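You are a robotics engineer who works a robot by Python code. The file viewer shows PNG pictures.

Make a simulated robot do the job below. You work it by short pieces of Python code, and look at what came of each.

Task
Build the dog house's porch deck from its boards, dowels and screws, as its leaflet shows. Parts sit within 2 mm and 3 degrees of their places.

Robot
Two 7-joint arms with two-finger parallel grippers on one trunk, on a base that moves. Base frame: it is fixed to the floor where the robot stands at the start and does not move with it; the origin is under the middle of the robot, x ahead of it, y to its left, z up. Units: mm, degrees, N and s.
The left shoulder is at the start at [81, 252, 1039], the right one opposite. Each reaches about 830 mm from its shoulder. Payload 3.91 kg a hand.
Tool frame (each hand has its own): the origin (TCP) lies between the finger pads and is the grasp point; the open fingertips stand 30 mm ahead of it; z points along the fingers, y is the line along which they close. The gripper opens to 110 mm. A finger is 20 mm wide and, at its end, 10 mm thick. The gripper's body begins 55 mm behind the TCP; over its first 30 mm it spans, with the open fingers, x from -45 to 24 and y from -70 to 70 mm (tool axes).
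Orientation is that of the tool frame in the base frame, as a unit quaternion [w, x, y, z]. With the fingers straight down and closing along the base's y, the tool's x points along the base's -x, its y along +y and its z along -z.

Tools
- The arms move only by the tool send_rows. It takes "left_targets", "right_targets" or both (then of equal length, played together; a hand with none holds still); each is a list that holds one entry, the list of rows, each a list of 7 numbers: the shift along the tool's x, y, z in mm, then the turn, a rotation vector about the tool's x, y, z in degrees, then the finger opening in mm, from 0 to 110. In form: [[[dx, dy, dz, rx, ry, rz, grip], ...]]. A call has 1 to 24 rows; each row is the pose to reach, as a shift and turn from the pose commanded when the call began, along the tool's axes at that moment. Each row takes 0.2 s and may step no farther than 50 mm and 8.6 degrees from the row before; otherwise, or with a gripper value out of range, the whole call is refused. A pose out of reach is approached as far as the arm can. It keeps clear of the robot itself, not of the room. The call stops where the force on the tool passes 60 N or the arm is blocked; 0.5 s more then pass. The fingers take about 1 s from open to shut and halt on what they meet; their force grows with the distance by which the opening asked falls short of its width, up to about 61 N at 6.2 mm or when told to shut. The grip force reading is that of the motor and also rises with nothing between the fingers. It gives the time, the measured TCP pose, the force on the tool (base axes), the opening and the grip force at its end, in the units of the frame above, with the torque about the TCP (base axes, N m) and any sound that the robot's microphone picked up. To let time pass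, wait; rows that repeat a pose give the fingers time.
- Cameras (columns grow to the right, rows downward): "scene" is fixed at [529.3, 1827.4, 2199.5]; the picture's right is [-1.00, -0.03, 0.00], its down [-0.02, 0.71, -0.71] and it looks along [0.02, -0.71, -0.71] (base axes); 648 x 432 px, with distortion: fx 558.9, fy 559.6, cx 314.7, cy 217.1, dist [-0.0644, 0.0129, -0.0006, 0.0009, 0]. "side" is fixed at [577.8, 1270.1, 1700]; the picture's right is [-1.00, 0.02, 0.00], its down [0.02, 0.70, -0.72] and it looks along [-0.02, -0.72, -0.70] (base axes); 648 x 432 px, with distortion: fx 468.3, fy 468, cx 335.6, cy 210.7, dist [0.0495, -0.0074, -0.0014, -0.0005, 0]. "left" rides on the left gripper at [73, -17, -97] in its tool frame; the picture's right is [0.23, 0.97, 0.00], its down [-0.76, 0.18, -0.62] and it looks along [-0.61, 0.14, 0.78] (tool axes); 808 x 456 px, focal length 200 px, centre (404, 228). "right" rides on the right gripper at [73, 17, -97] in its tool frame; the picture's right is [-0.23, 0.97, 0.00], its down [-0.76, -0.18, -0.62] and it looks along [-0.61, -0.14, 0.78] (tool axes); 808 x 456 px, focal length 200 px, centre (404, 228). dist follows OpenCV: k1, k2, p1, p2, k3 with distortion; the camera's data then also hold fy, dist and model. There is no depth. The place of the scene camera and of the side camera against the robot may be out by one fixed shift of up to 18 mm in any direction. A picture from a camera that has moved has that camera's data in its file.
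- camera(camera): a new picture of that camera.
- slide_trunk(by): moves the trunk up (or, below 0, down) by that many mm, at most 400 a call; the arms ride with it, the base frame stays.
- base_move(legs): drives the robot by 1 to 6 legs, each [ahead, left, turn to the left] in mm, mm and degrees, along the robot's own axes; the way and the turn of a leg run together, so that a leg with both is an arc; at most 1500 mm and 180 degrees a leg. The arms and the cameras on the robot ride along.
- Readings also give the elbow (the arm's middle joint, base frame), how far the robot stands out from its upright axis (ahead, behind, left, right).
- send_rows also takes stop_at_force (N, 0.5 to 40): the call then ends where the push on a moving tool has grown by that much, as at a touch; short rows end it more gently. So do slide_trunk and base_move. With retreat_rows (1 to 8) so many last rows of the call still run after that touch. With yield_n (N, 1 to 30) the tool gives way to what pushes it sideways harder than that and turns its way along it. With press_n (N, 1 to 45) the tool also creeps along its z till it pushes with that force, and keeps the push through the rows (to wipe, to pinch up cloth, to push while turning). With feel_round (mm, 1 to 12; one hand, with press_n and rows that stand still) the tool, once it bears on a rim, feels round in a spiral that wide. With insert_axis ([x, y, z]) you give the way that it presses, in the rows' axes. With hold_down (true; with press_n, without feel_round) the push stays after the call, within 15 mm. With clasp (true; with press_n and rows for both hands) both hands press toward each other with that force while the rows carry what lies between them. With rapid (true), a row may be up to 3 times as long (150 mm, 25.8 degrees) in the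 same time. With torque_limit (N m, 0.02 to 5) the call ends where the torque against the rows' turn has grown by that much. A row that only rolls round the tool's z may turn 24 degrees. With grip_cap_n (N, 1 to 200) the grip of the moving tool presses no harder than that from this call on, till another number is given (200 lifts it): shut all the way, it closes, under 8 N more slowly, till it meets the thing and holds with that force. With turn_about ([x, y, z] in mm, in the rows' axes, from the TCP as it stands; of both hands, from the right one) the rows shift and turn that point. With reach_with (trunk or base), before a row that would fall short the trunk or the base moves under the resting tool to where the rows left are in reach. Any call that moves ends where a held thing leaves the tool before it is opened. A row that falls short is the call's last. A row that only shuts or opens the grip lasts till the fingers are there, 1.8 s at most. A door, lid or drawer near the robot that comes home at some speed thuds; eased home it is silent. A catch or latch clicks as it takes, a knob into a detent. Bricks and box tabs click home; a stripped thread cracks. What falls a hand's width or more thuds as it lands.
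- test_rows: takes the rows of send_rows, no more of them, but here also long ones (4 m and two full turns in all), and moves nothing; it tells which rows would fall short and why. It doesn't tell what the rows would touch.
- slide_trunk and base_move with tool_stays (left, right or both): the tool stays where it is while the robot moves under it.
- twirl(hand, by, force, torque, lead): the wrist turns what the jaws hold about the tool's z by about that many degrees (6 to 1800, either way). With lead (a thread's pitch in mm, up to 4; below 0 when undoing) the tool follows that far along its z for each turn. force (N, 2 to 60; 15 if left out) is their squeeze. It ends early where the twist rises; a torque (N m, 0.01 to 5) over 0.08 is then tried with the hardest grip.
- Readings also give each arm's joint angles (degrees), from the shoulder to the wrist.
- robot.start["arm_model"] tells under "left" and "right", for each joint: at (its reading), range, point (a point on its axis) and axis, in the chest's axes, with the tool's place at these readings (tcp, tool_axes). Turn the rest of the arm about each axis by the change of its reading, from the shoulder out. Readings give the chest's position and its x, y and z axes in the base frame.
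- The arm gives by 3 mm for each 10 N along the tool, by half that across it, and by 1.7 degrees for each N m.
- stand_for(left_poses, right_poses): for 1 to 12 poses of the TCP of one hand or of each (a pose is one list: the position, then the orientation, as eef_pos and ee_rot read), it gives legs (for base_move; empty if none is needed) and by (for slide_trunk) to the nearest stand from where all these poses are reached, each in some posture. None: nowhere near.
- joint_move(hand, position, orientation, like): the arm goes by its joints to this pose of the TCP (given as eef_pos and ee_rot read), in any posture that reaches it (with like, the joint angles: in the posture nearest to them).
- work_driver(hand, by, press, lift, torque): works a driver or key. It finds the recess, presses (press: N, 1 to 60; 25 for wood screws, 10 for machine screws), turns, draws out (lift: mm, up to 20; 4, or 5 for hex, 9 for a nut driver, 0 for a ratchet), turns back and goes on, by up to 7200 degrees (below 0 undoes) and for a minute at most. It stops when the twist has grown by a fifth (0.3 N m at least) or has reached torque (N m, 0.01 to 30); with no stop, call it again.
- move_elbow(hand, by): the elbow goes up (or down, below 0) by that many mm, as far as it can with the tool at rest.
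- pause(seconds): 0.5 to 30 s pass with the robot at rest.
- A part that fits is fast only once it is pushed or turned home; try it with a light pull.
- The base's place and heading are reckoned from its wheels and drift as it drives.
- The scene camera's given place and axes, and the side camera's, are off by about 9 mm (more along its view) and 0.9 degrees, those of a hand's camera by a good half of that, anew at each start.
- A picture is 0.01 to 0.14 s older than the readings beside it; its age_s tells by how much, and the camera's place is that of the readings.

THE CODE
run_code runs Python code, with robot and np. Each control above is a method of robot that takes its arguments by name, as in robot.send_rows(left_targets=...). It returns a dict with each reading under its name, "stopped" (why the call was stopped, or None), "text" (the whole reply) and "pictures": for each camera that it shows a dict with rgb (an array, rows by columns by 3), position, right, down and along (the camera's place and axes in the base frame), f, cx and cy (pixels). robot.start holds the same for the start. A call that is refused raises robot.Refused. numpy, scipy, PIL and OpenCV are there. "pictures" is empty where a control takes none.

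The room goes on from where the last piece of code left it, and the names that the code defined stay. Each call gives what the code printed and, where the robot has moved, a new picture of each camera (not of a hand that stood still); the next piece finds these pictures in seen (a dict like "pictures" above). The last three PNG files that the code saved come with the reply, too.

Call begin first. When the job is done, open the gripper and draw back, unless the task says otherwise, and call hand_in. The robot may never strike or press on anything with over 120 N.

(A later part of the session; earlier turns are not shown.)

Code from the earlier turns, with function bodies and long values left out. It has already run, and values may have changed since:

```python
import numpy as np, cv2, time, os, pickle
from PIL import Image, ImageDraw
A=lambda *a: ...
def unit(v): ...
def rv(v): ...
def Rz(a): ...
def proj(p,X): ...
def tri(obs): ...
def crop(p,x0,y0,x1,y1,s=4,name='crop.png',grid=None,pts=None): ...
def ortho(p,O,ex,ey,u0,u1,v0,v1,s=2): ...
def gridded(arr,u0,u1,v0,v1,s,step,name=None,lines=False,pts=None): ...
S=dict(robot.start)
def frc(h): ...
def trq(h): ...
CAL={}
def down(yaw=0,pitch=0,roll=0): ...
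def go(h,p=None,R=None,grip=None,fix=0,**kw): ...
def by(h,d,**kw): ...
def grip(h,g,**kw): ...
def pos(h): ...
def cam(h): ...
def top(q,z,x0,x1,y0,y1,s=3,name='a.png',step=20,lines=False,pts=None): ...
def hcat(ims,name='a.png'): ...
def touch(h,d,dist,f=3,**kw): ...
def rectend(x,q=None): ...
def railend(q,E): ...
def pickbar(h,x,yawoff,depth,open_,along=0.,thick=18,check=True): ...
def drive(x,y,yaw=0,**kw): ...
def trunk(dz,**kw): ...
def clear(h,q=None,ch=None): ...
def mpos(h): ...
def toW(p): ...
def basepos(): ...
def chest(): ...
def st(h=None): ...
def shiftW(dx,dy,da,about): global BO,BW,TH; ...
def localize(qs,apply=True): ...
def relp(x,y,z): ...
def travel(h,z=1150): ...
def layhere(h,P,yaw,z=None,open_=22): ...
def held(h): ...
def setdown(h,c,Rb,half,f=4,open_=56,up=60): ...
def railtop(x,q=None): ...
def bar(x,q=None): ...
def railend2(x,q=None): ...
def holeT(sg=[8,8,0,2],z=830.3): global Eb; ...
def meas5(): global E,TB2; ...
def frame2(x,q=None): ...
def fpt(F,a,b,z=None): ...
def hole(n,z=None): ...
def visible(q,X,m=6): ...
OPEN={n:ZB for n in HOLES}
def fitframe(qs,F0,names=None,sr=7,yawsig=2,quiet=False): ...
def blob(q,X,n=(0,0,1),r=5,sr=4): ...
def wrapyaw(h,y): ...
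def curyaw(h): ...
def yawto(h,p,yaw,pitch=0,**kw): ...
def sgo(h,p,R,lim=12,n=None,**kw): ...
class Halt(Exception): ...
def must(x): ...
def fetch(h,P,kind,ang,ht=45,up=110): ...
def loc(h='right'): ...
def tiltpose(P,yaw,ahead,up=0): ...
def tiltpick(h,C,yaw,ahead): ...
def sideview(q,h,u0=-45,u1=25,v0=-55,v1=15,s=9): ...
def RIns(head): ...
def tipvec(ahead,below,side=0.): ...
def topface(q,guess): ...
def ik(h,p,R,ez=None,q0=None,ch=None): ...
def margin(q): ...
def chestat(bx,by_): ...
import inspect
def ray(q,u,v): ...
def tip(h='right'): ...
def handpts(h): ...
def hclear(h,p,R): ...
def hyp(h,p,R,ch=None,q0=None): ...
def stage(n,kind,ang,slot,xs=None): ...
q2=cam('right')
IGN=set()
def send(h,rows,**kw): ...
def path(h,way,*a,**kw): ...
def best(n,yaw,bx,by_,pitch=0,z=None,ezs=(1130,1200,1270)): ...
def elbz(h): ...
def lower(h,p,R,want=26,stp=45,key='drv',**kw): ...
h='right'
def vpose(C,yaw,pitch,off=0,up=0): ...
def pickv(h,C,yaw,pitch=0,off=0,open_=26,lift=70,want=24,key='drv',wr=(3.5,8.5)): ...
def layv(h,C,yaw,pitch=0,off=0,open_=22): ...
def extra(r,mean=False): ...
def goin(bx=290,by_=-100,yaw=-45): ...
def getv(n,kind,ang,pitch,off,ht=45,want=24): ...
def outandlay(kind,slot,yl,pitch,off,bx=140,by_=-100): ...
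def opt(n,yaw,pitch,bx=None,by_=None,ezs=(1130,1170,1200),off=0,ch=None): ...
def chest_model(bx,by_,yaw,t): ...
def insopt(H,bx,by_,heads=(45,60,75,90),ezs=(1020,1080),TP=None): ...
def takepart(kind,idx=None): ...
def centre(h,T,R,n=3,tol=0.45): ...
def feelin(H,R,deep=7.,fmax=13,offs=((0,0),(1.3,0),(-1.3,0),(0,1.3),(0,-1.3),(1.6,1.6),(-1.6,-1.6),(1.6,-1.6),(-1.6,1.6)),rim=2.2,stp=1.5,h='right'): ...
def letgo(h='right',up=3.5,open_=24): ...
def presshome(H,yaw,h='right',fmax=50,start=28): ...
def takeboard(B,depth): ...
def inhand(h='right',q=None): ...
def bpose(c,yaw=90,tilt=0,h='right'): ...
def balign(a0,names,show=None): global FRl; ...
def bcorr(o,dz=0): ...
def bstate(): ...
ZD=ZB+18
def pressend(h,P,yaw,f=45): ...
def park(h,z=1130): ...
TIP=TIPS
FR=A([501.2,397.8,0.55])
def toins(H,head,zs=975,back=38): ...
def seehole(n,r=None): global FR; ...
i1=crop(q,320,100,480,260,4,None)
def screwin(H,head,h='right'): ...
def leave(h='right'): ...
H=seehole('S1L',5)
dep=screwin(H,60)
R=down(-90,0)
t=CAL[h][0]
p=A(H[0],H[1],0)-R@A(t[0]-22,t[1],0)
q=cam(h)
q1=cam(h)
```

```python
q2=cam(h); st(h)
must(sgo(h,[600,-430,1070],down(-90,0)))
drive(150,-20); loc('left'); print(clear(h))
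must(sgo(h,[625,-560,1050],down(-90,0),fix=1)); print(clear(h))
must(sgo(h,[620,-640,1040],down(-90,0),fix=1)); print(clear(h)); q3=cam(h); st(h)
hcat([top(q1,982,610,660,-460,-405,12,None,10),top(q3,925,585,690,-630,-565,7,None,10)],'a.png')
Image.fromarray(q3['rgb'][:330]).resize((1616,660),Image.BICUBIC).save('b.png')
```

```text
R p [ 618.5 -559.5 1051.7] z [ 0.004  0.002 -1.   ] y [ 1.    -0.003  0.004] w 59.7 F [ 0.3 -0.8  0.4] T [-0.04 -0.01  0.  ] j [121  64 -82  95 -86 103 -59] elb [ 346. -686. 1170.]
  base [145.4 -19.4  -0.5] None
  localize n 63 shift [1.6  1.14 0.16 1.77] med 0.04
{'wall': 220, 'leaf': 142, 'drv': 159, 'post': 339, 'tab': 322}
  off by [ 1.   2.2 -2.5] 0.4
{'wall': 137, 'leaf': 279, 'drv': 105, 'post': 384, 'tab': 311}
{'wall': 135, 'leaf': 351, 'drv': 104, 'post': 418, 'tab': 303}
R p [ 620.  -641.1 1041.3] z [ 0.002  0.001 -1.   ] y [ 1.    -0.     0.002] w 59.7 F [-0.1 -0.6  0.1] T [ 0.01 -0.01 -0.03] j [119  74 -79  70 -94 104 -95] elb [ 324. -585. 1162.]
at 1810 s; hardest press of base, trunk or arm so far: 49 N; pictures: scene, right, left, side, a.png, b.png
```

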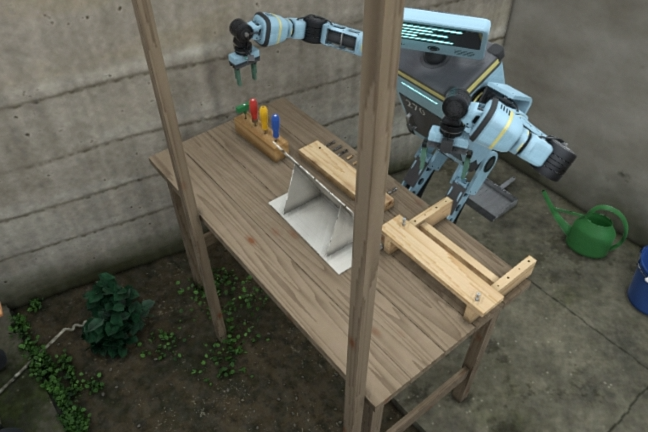

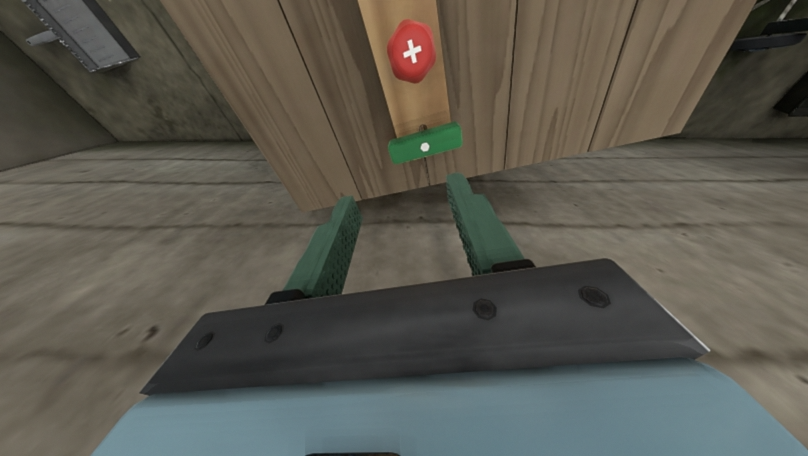

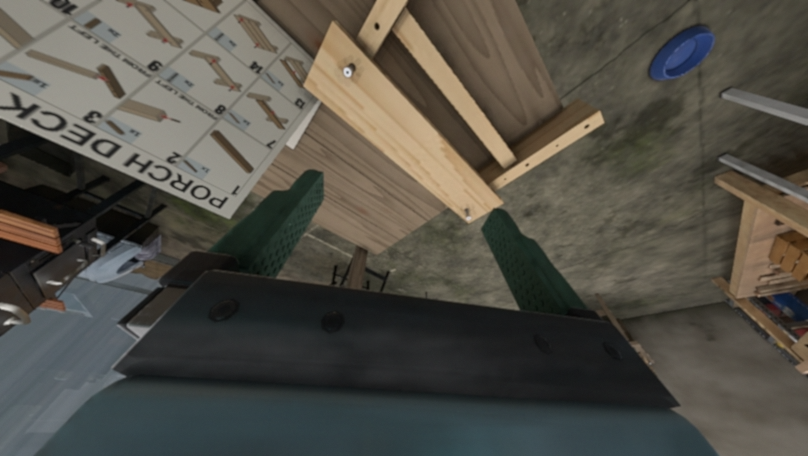

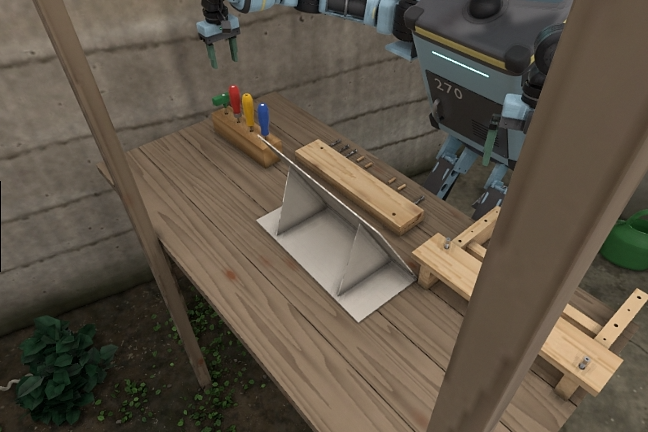

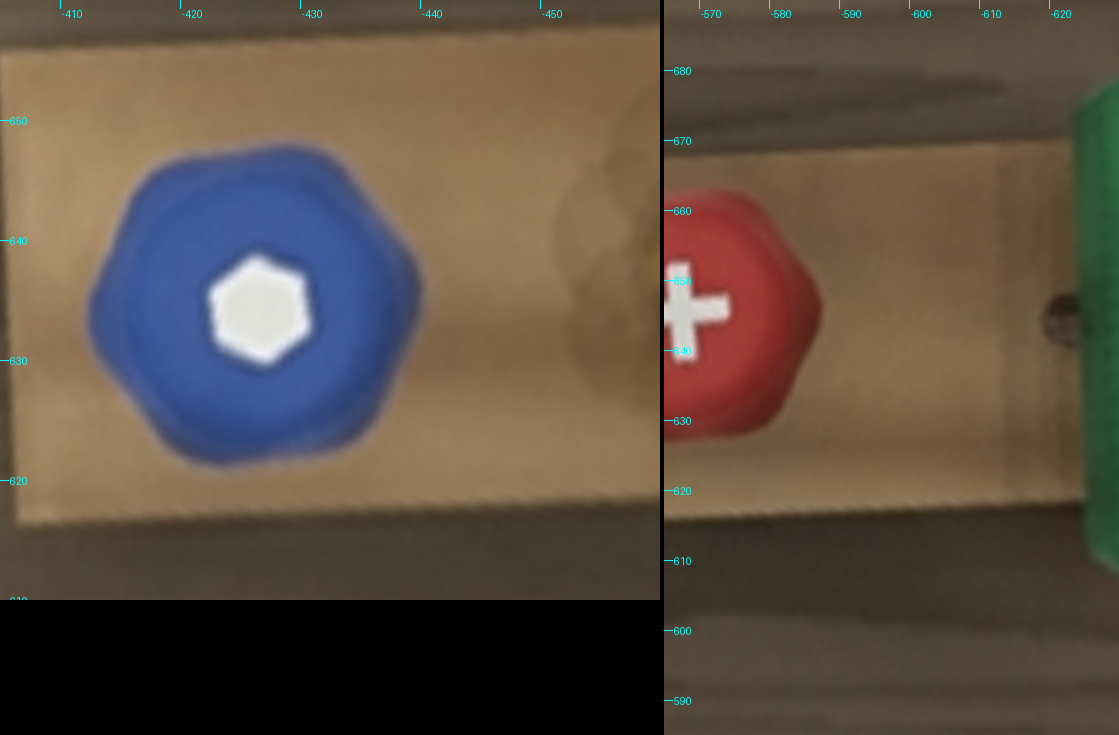

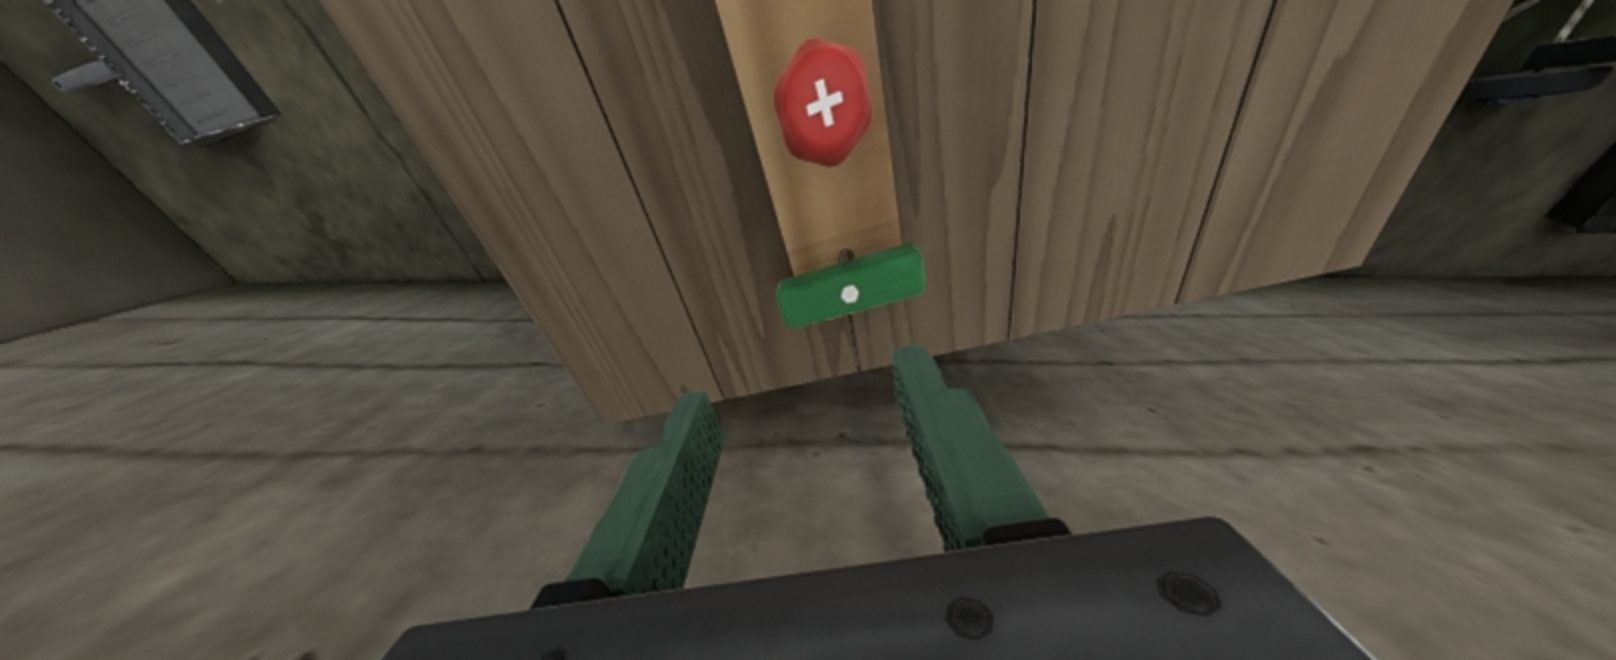

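```python
DRV=[A(636,-429,0),A(638,-499,0),A(640,-569,0),A(642,-639,0)]
must(sgo(h,[620,-470,1060],down(-83,0),fix=1)); qa=cam(h)
must(sgo(h,[636,-360,1040],down(-90,10))); must(sgo(h,[640,-370,975],down(-90,20),fix=1)); print(clear(h)); qb=cam(h)
must(sgo(h,[580,-370,1030],down(-50,10))); must(sgo(h,[575,-425,975],down(-5,20),fix=1)); print(clear(h)); qc=cam(h)
i1=gridded(ortho(qb,[0,-429,0],[1,0,0],[0,0,1],600,670,840,1000,6),600,670,840,1000,6,10,None,True)
i2=gridded(ortho(qc,[636,0,0],[0,-1,0],[0,0,1],395,465,840,1000,6),395,465,840,1000,6,10,None,True)
hcat([i1,i2,top(qa,982,610,660,-455,-405,12,None,10)],'a.png')
```

```text
{'wall': 216, 'leaf': 83, 'drv': 60, 'post': 327, 'tab': 231}
{'wall': 102, 'leaf': 215, 'drv': 62, 'post': 445, 'tab': 230}
at 1821 s; hardest press of base, trunk or arm so far: 49 N; pictures: scene, right, side, a.png
```

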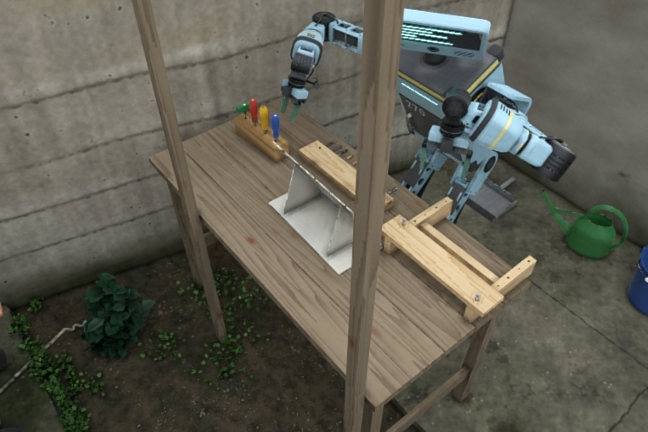

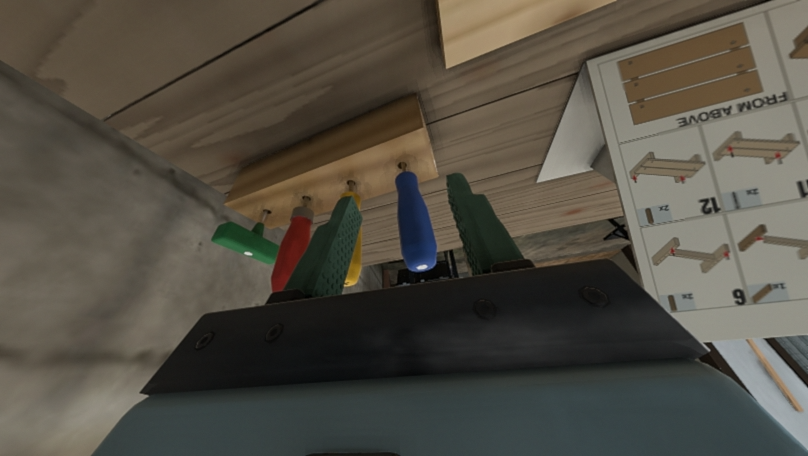

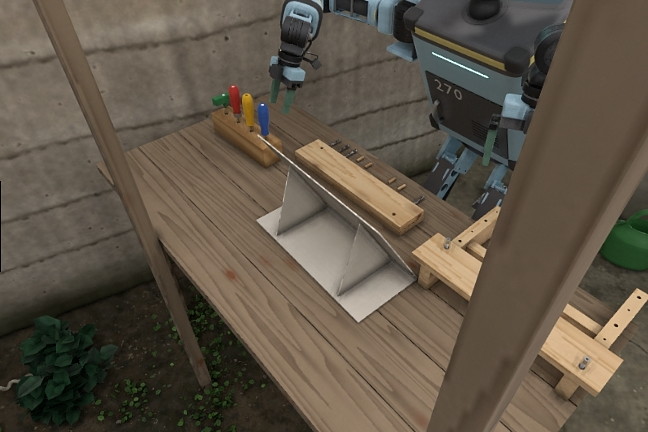

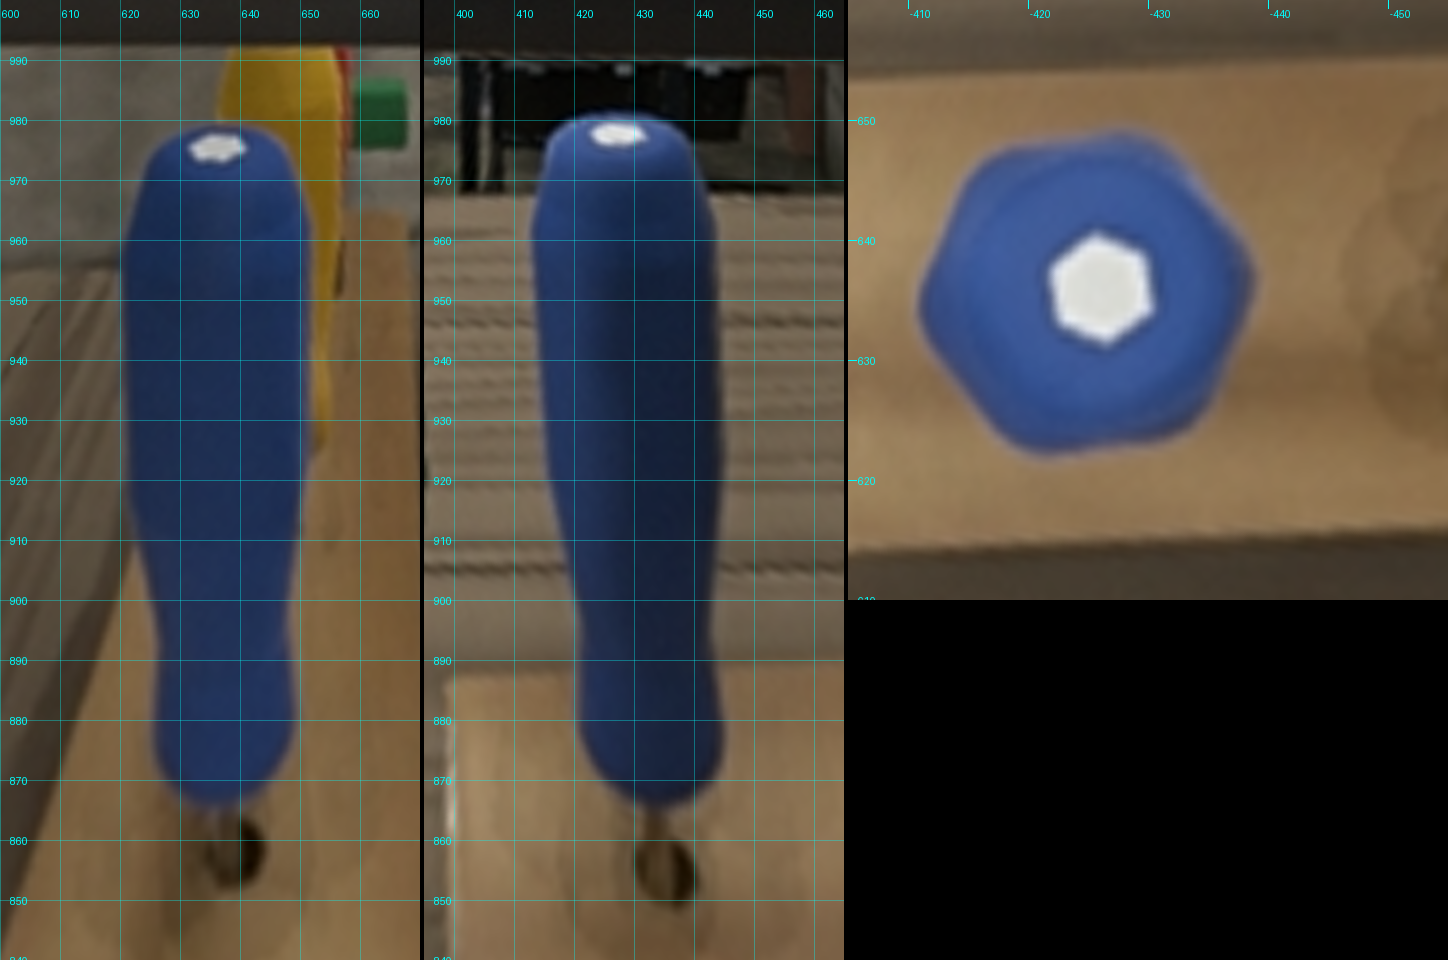

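```python
def symb(q,X,r=4.3):
    "centre of a white mark near X -> picture point"
    s=10; im=ortho(q,X,[1,0,0],[0,1,0],-9,9,-9,9,s).astype(float).min(2); w=np.clip((im-(np.percentile(im,97)+np.percentile(im,30))/2)/20+.5,0,1)
    yy,xx=np.mgrid[:w.shape[0],:w.shape[1]]; P=A(X)+A((xx*w).sum()/w.sum()/s-9,9-(yy*w).sum()/w.sum()/s,0); return proj(q,P)[0]
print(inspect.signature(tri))
def tri2(qs,uvs):
    M=np.zeros((3,3)); b=np.zeros(3)
    for q,uv in zip(qs,uvs): d=ray(q,*uv); Pm=np.eye(3)-np.outer(d,d); M+=Pm; b+=Pm@q['position']
    X=np.linalg.solve(M,b); print('  tri',X.round(1),[np.linalg.norm(proj(q,X)[0]-uv).round(1) for q,uv in zip(qs,uvs)]); return X
BT=tri2([qa,qb,qc],[symb(q,A(636,-427,977.5)) for q in(qa,qb,qc)])
must(sgo(h,[560,-500,1000],down(-20,20))); must(sgo(h,[570,-620,930],down(-10,25),fix=1)); print(clear(h)); qd=cam(h)
i1=gridded(ortho(qd,[642,0,0],[0,-1,0],[0,0,1],600,680,840,960,7),600,680,840,960,7,10,None,True)
hcat([i1,crop(qd,340,120,500,260,6,None)],'a.png')
```

```text
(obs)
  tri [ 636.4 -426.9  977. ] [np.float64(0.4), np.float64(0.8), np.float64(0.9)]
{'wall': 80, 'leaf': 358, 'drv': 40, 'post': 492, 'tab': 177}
at 1824 s; hardest press of base, trunk or arm so far: 49 N; pictures: scene, right, side, a.png
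```

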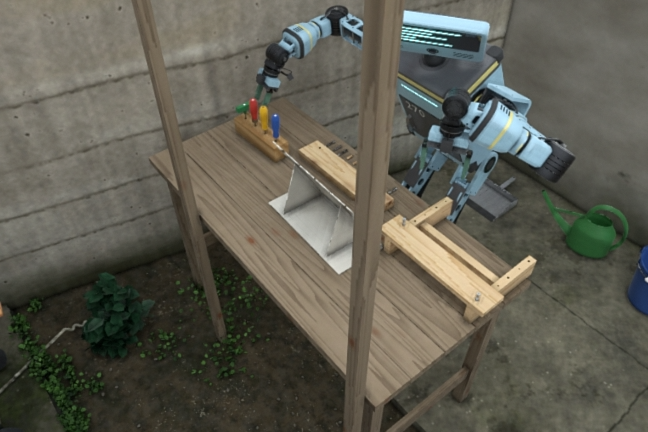

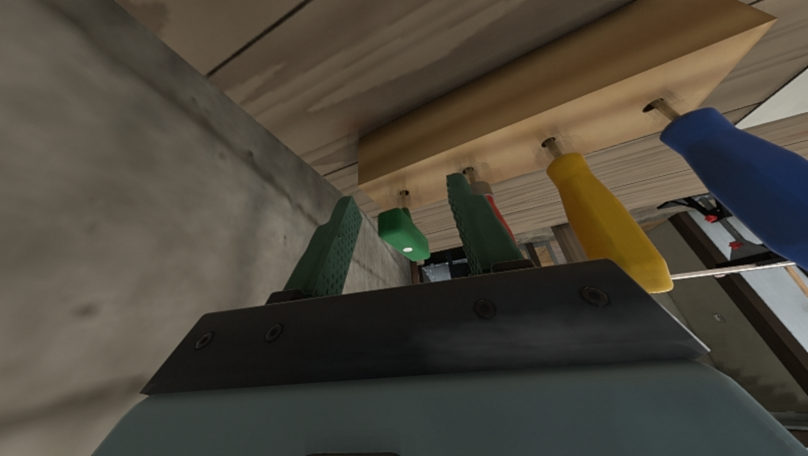

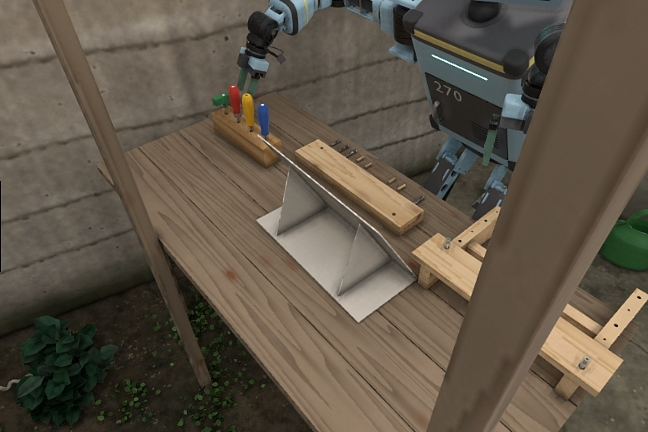

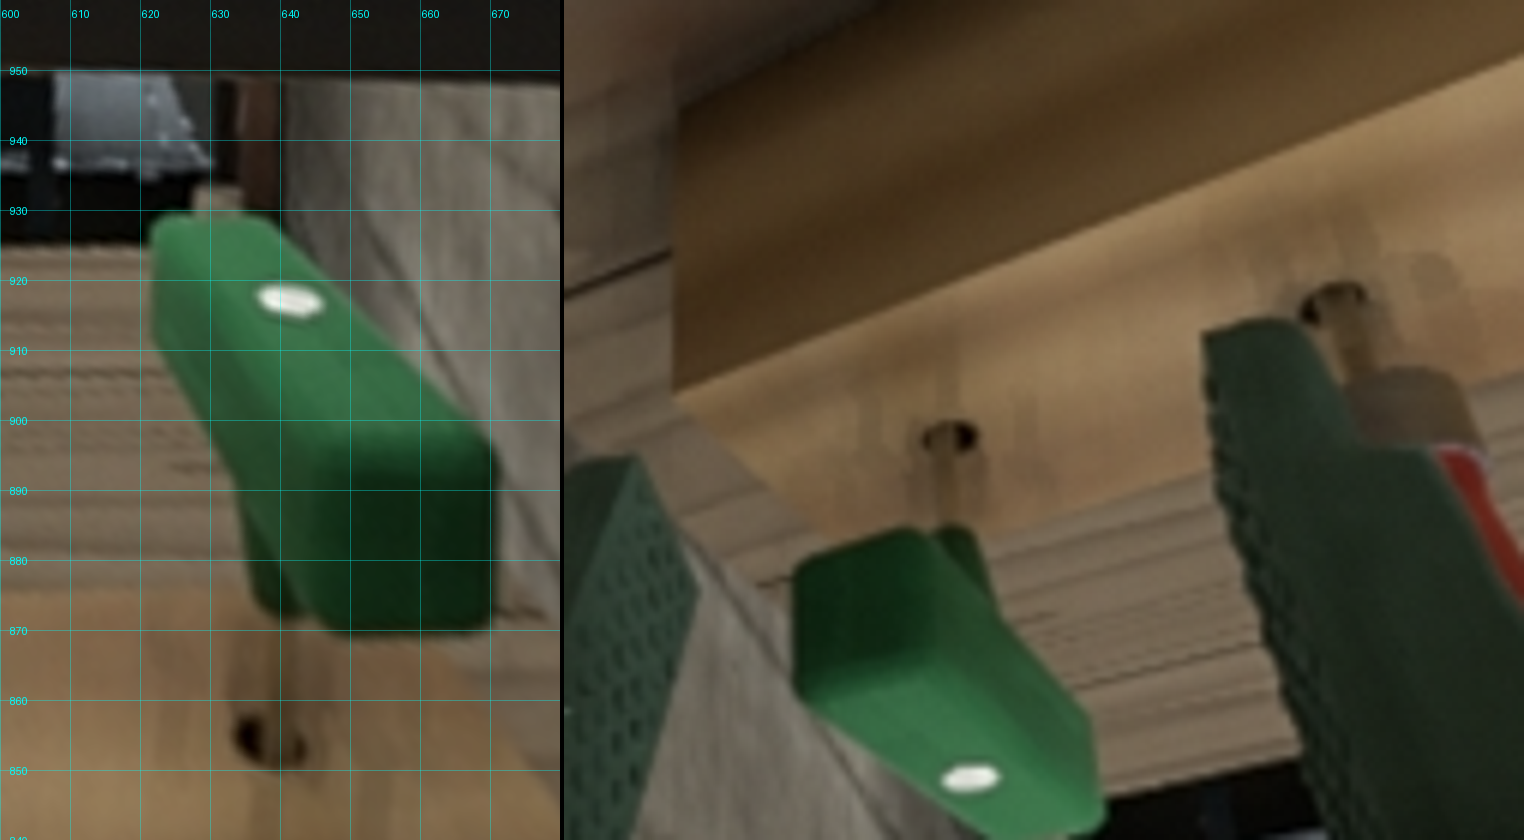

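```python
must(sgo(h,[550,-520,1010],down(-20,20))); must(sgo(h,[600,-430,1060],down(-70,0),grip=56))
ax=unit([1.2,-5.7,-97]); w=np.cross([0,0,-1],ax); RD=rv(unit(w)*np.degrees(np.arcsin(np.linalg.norm(w))))@down(-86.2); print(RD[:,2],ax)
must(sgo(h,BT-ax*50,RD,fix=2)); IGN.add('drv')
q=cam(h); uv=symb(q,BT); P=q['position']+ray(q,*uv)*(BT[2]-q['position'][2])/ray(q,*uv)[2]; print('top now',P.round(1)); BT2=(P+BT)/2
go(h,BT2+ax*20,RD,step=10,stop_at_force=4,quiet=True); go(h,BT2+ax*46,RD,step=6,fix=2,quiet=True); print(frc(h))
q=cam(h); crop(q,250,60,560,300,4,'a.png')
```

```text
[ 0.01 -0.06 -1.  ] [ 0.01 -0.06 -1.  ]
top now [ 636.7 -427.3  977. ]
[ 0.71  0.02 -0.4 ]
at 1837 s; hardest press of base, trunk or arm so far: 49 N; pictures: scene, right, side, a.png
```

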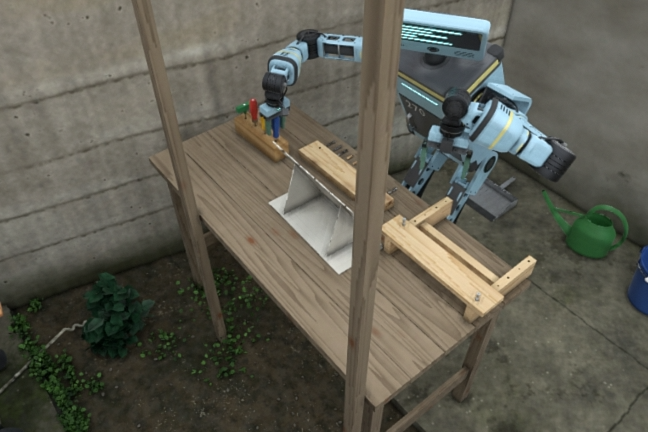

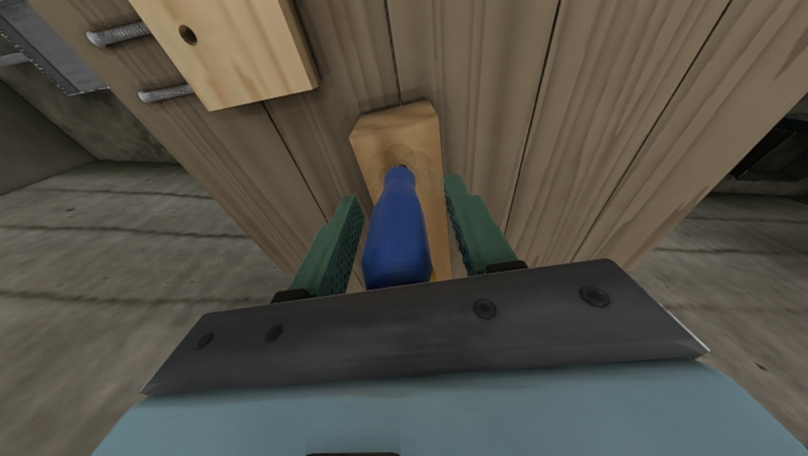

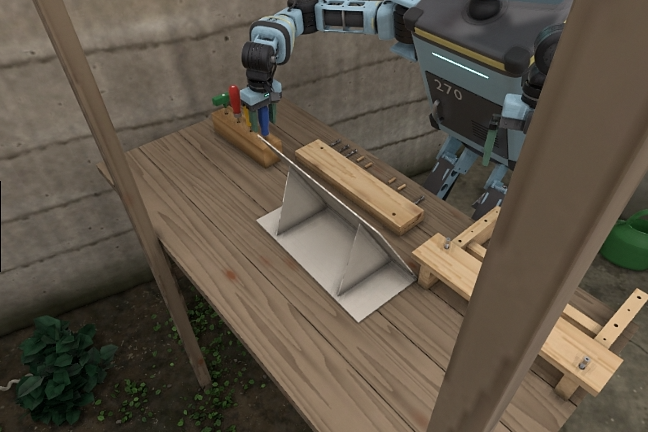

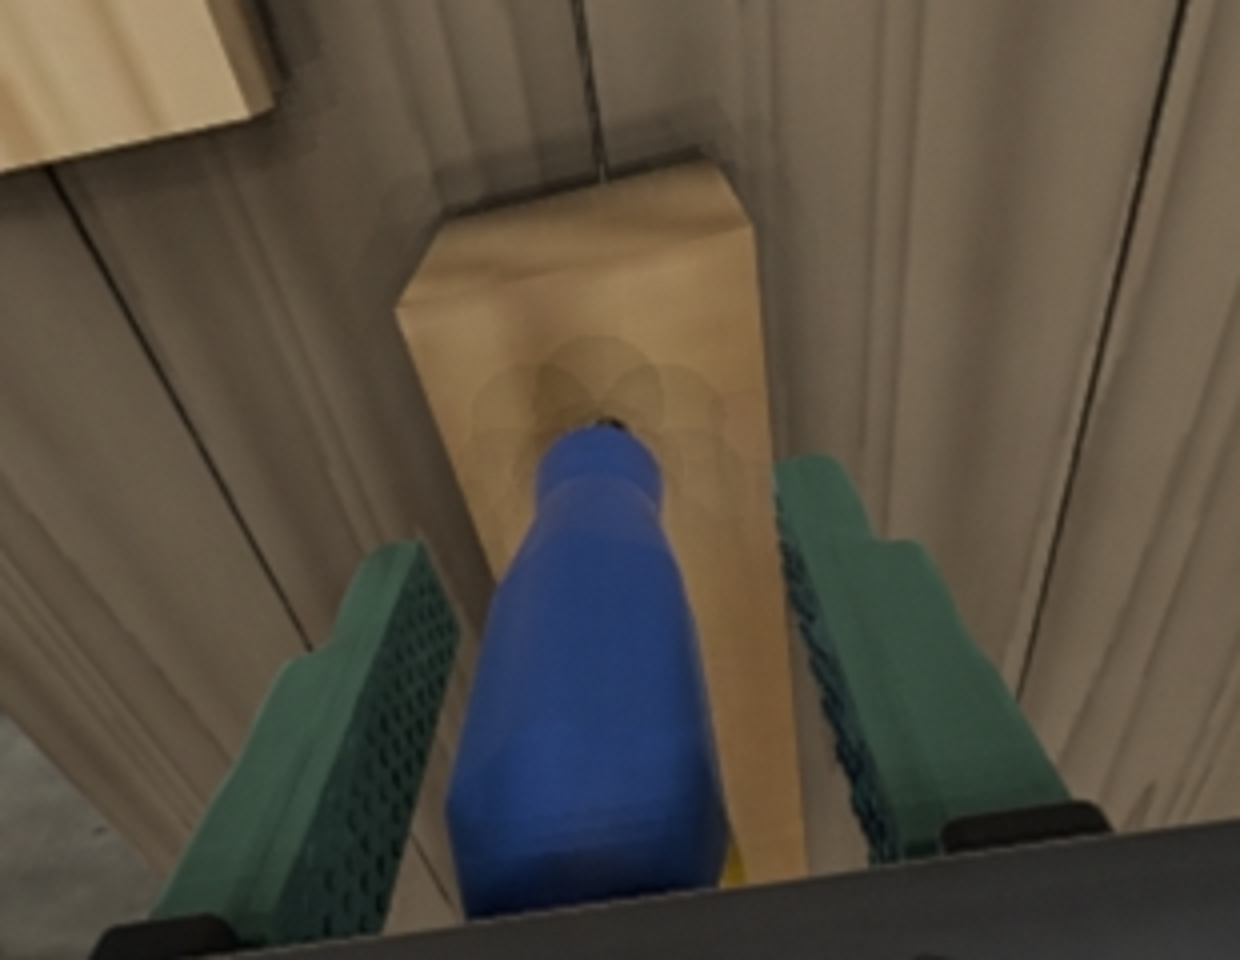

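```python
r=touch(h,ax,14,2); print('behind',((pos(h)-BT2)@ax).round(1))
if r['stopped']: by(h,-ax*0.8,quiet=True)
e=(BT2-mpos(h)); e-=ax*(e@ax); print('lat',e.round(1))
if np.linalg.norm(e)>0.7: by(h,e,quiet=True,hold=1)
grip(h,0); print(S[h+'_width'],S[h+'_grasp_force'],frc(h),trq(h)); q=cam(h); DHOME=(q['tp'].copy(),q['tR'].copy()); DBASE=basepos().copy(); qhome=q
for i in range(5):
    r=by(h,-ax*20,step=7,quiet=True,stop_at_force=8); print(pos(h).round(1),frc(h).round(1),r['stopped'])
    must(not r['stopped'])
by(h,[0,0,25],quiet=True); IGN.discard('drv')
q=cam(h); crop(q,300,40,500,300,4,'a.png')
```

```text
touch: force [ 637.1 -430.7  920.1] [0.3 0.4 0.1]
behind 57.0
lat [-0.9  0.7 -0.1]
26.6 61.6 [-0.28 -0.15  0.3 ] [-0.02  0.04  0.01]
[ 636.9 -429.1  941.3] [-0.2 -0.8 -1.3] None
[ 637.  -427.8  961.4] [-0.3 -1.  -1. ] None
[ 636.7 -426.4  981.3] [ 0.4 -1.2 -1.1] None
[ 636.5 -425.2 1001.3] [ 0.2 -0.2 -0.4] None
[ 635.8 -423.9 1021.4] [0.6 0.4 0.4] None
at 1848 s; hardest press of base, trunk or arm so far: 49 N; pictures: scene, right, side, a.png
```

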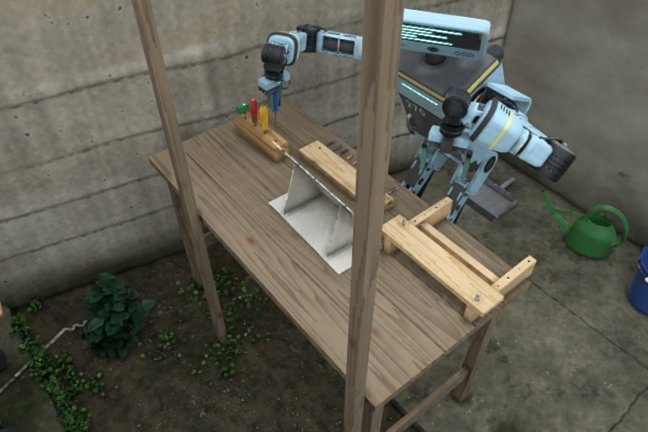

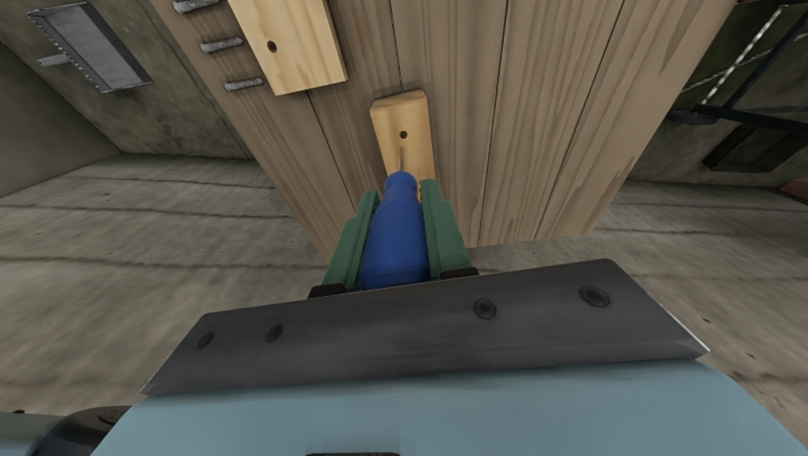

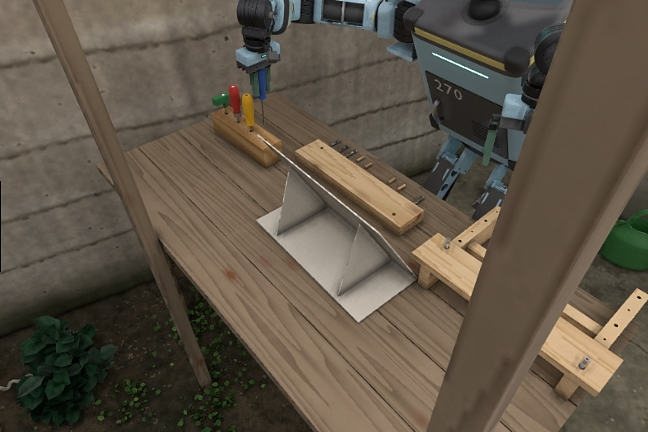

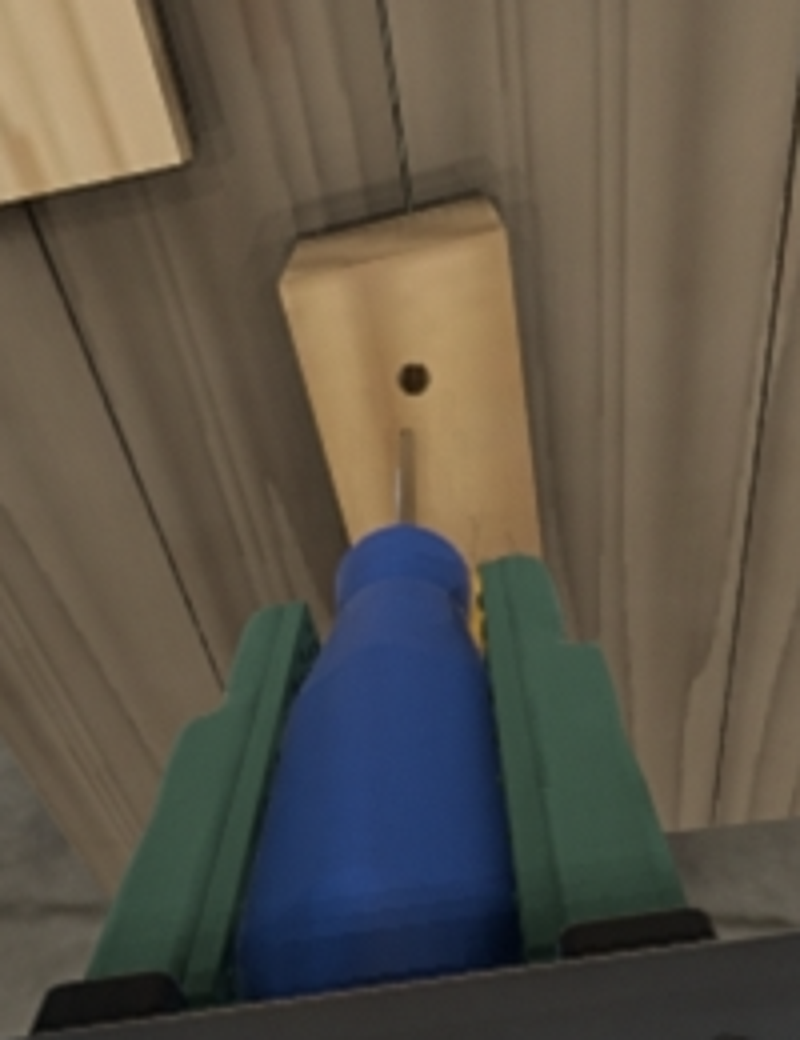

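```python
DH,dia,_=blob(q,A(639,-435,852),r=5,sr=6); print('block hole',DH.round(1),dia); qout=q
DRV0=list(DRV); DRV=DRV0[1:]
must(sgo(h,[540,-330,1120],down(-90,0)))
must(sgo(h,relp(400,-230,1130),down(-90,0)))
trunk(70); 
drive(100,510); st()
for n,yaw in (('S1R',-90),('S1L',-90)):
    print(n,hyp(h,hole(n,ZD)+[0,0,28+130],down(yaw)))
```

```text
block hole [ 637.9 -435.4  852. ] 10.031695
  chest [ 163.  -19. 1227.] bow 16.0 None
  base [111.3 510.4  -0.9] None
L p [ 502.3  822.3 1230.4] z [ 0.149  0.084 -0.985] y [-0.484  0.875  0.001] w 110.5 F [ 0.3 -0.8 -0.2] T [ 0.   -0.01  0.  ] j [120  62 -70 117 -78 115 -93] elb [ 323. 1037. 1280.]
R p [ 501.7  271.  1200.8] z [ 0.004 -0.    -1.   ] y [ 1.    -0.006  0.004] w 26.5 F [ 0.3 -0.8 -0.8] T [ 0.01 -0.02 -0.03] j [110  47 -64 113 -75 115 -21] elb [ 377.   25. 1256.]
S1R {'err': np.float64(0.0), 'marg': 18, 'hand': {'leaf': 137, 'drv': 665}, 'arm': ('leaf', 142), 'j': [94, 51, -75, 102, -96, 97, -42]}
S1L {'err': np.float64(0.0), 'marg': 17, 'hand': {'leaf': 347, 'drv': 1015}, 'arm': ('leaf', 304), 'j': [101, -5, -83, 60, -98, 94, -26]}
at 1858 s; hardest press of base, trunk or arm so far: 49 N; pictures: scene, right, left, side
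```

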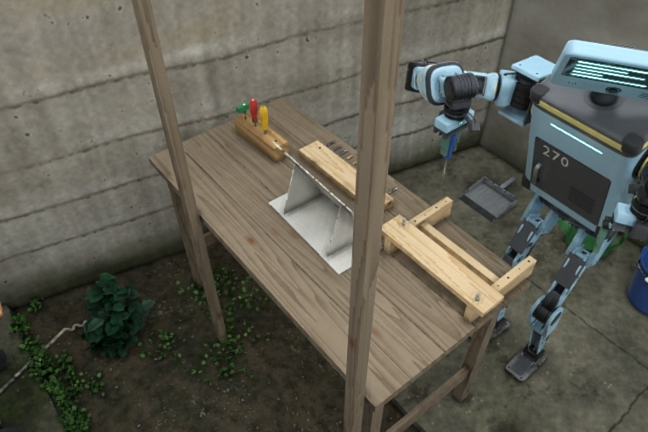

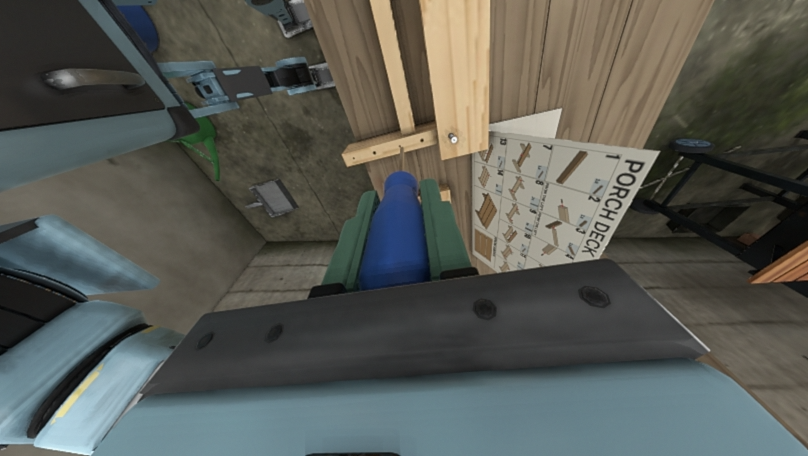

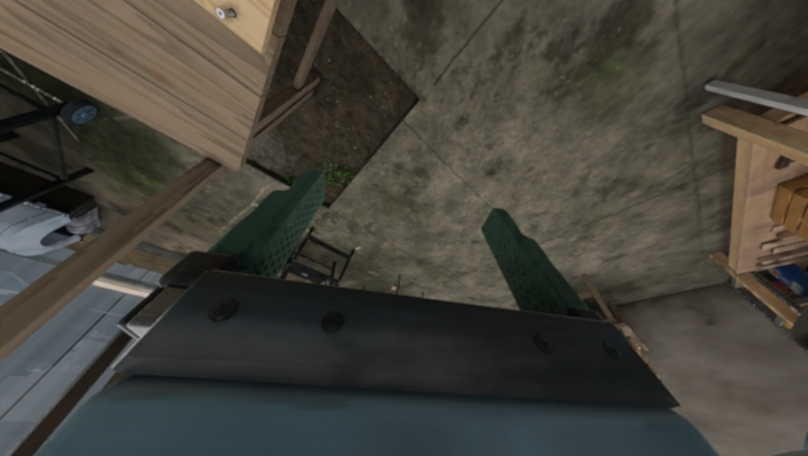

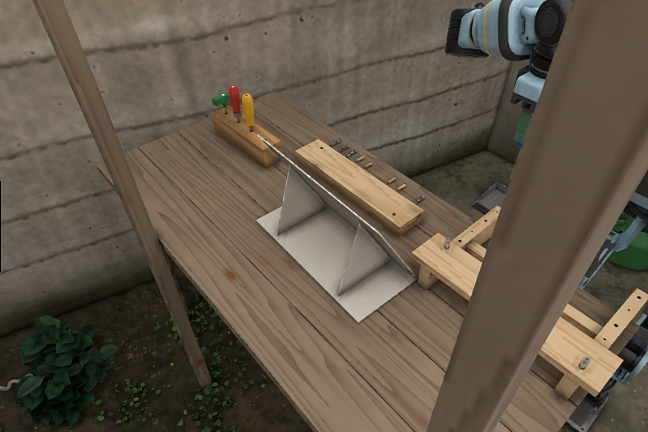

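```python
loc('right')
Rv=down(-90); must(sgo(h,[605,290,ZD+175],Rv,fix=1)); q=cam(h); FR=fitframe([q],FR)
must(touch(h,[0,0,-1],58,1.5)['stopped']); LT=mpos(h)[2]-(ZD-0.3); print('tip length',LT.round(1))
by(h,[0,0,30],quiet=True); q=cam(h)
must(sgo('left',[520,620,1060],down(-20,10))); must(sgo('left',[560,400,935],down(-45,30),fix=1)); ql=cam('left'); st()
X=q['tp']+q['tR']@A(0,0,LT); u,v=proj(ql,X)[0].astype(int); i1=crop(ql,u-30,v-30,u+30,v+30,12,None,pts=[proj(ql,X)[0]])
u,v=proj(q,X)[0].astype(int); i2=crop(q,u-20,v-15,u+20,v+25,18,None,pts=[proj(q,X)[0]]); hcat([i1,i2],'a.png')
```

```text
localize n 19 shift [-4.85  4.32 -0.27  0.59] med 0.06
  no holes seen
  touch: force [ 602.5  292.6 1004. ] [-0.2 -0.1 -0.4]
tip length 135.5
L p [560.  400.8 934.1] z [ 0.352 -0.357 -0.865] y [ 0.709  0.705 -0.002] w 110.5 F [0.1 0.6 0.3] T [-0.03 -0.    0.  ] j [  94    7  -97   95 -127   62 -127] elb [ 467.  774. 1146.]
R p [ 603.1  292.3 1034.1] z [ 0.001 -0.001 -1.   ] y [1.    0.003 0.001] w 26.5 F [ 0.  -0.4 -0.8] T [-0.01  0.01  0.02] j [103  41 -85  96 -92  93 -36] elb [ 397.   58. 1211.]
at 1873 s; hardest press of base, trunk or arm so far: 49 N; pictures: scene, right, left, side, a.png
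```

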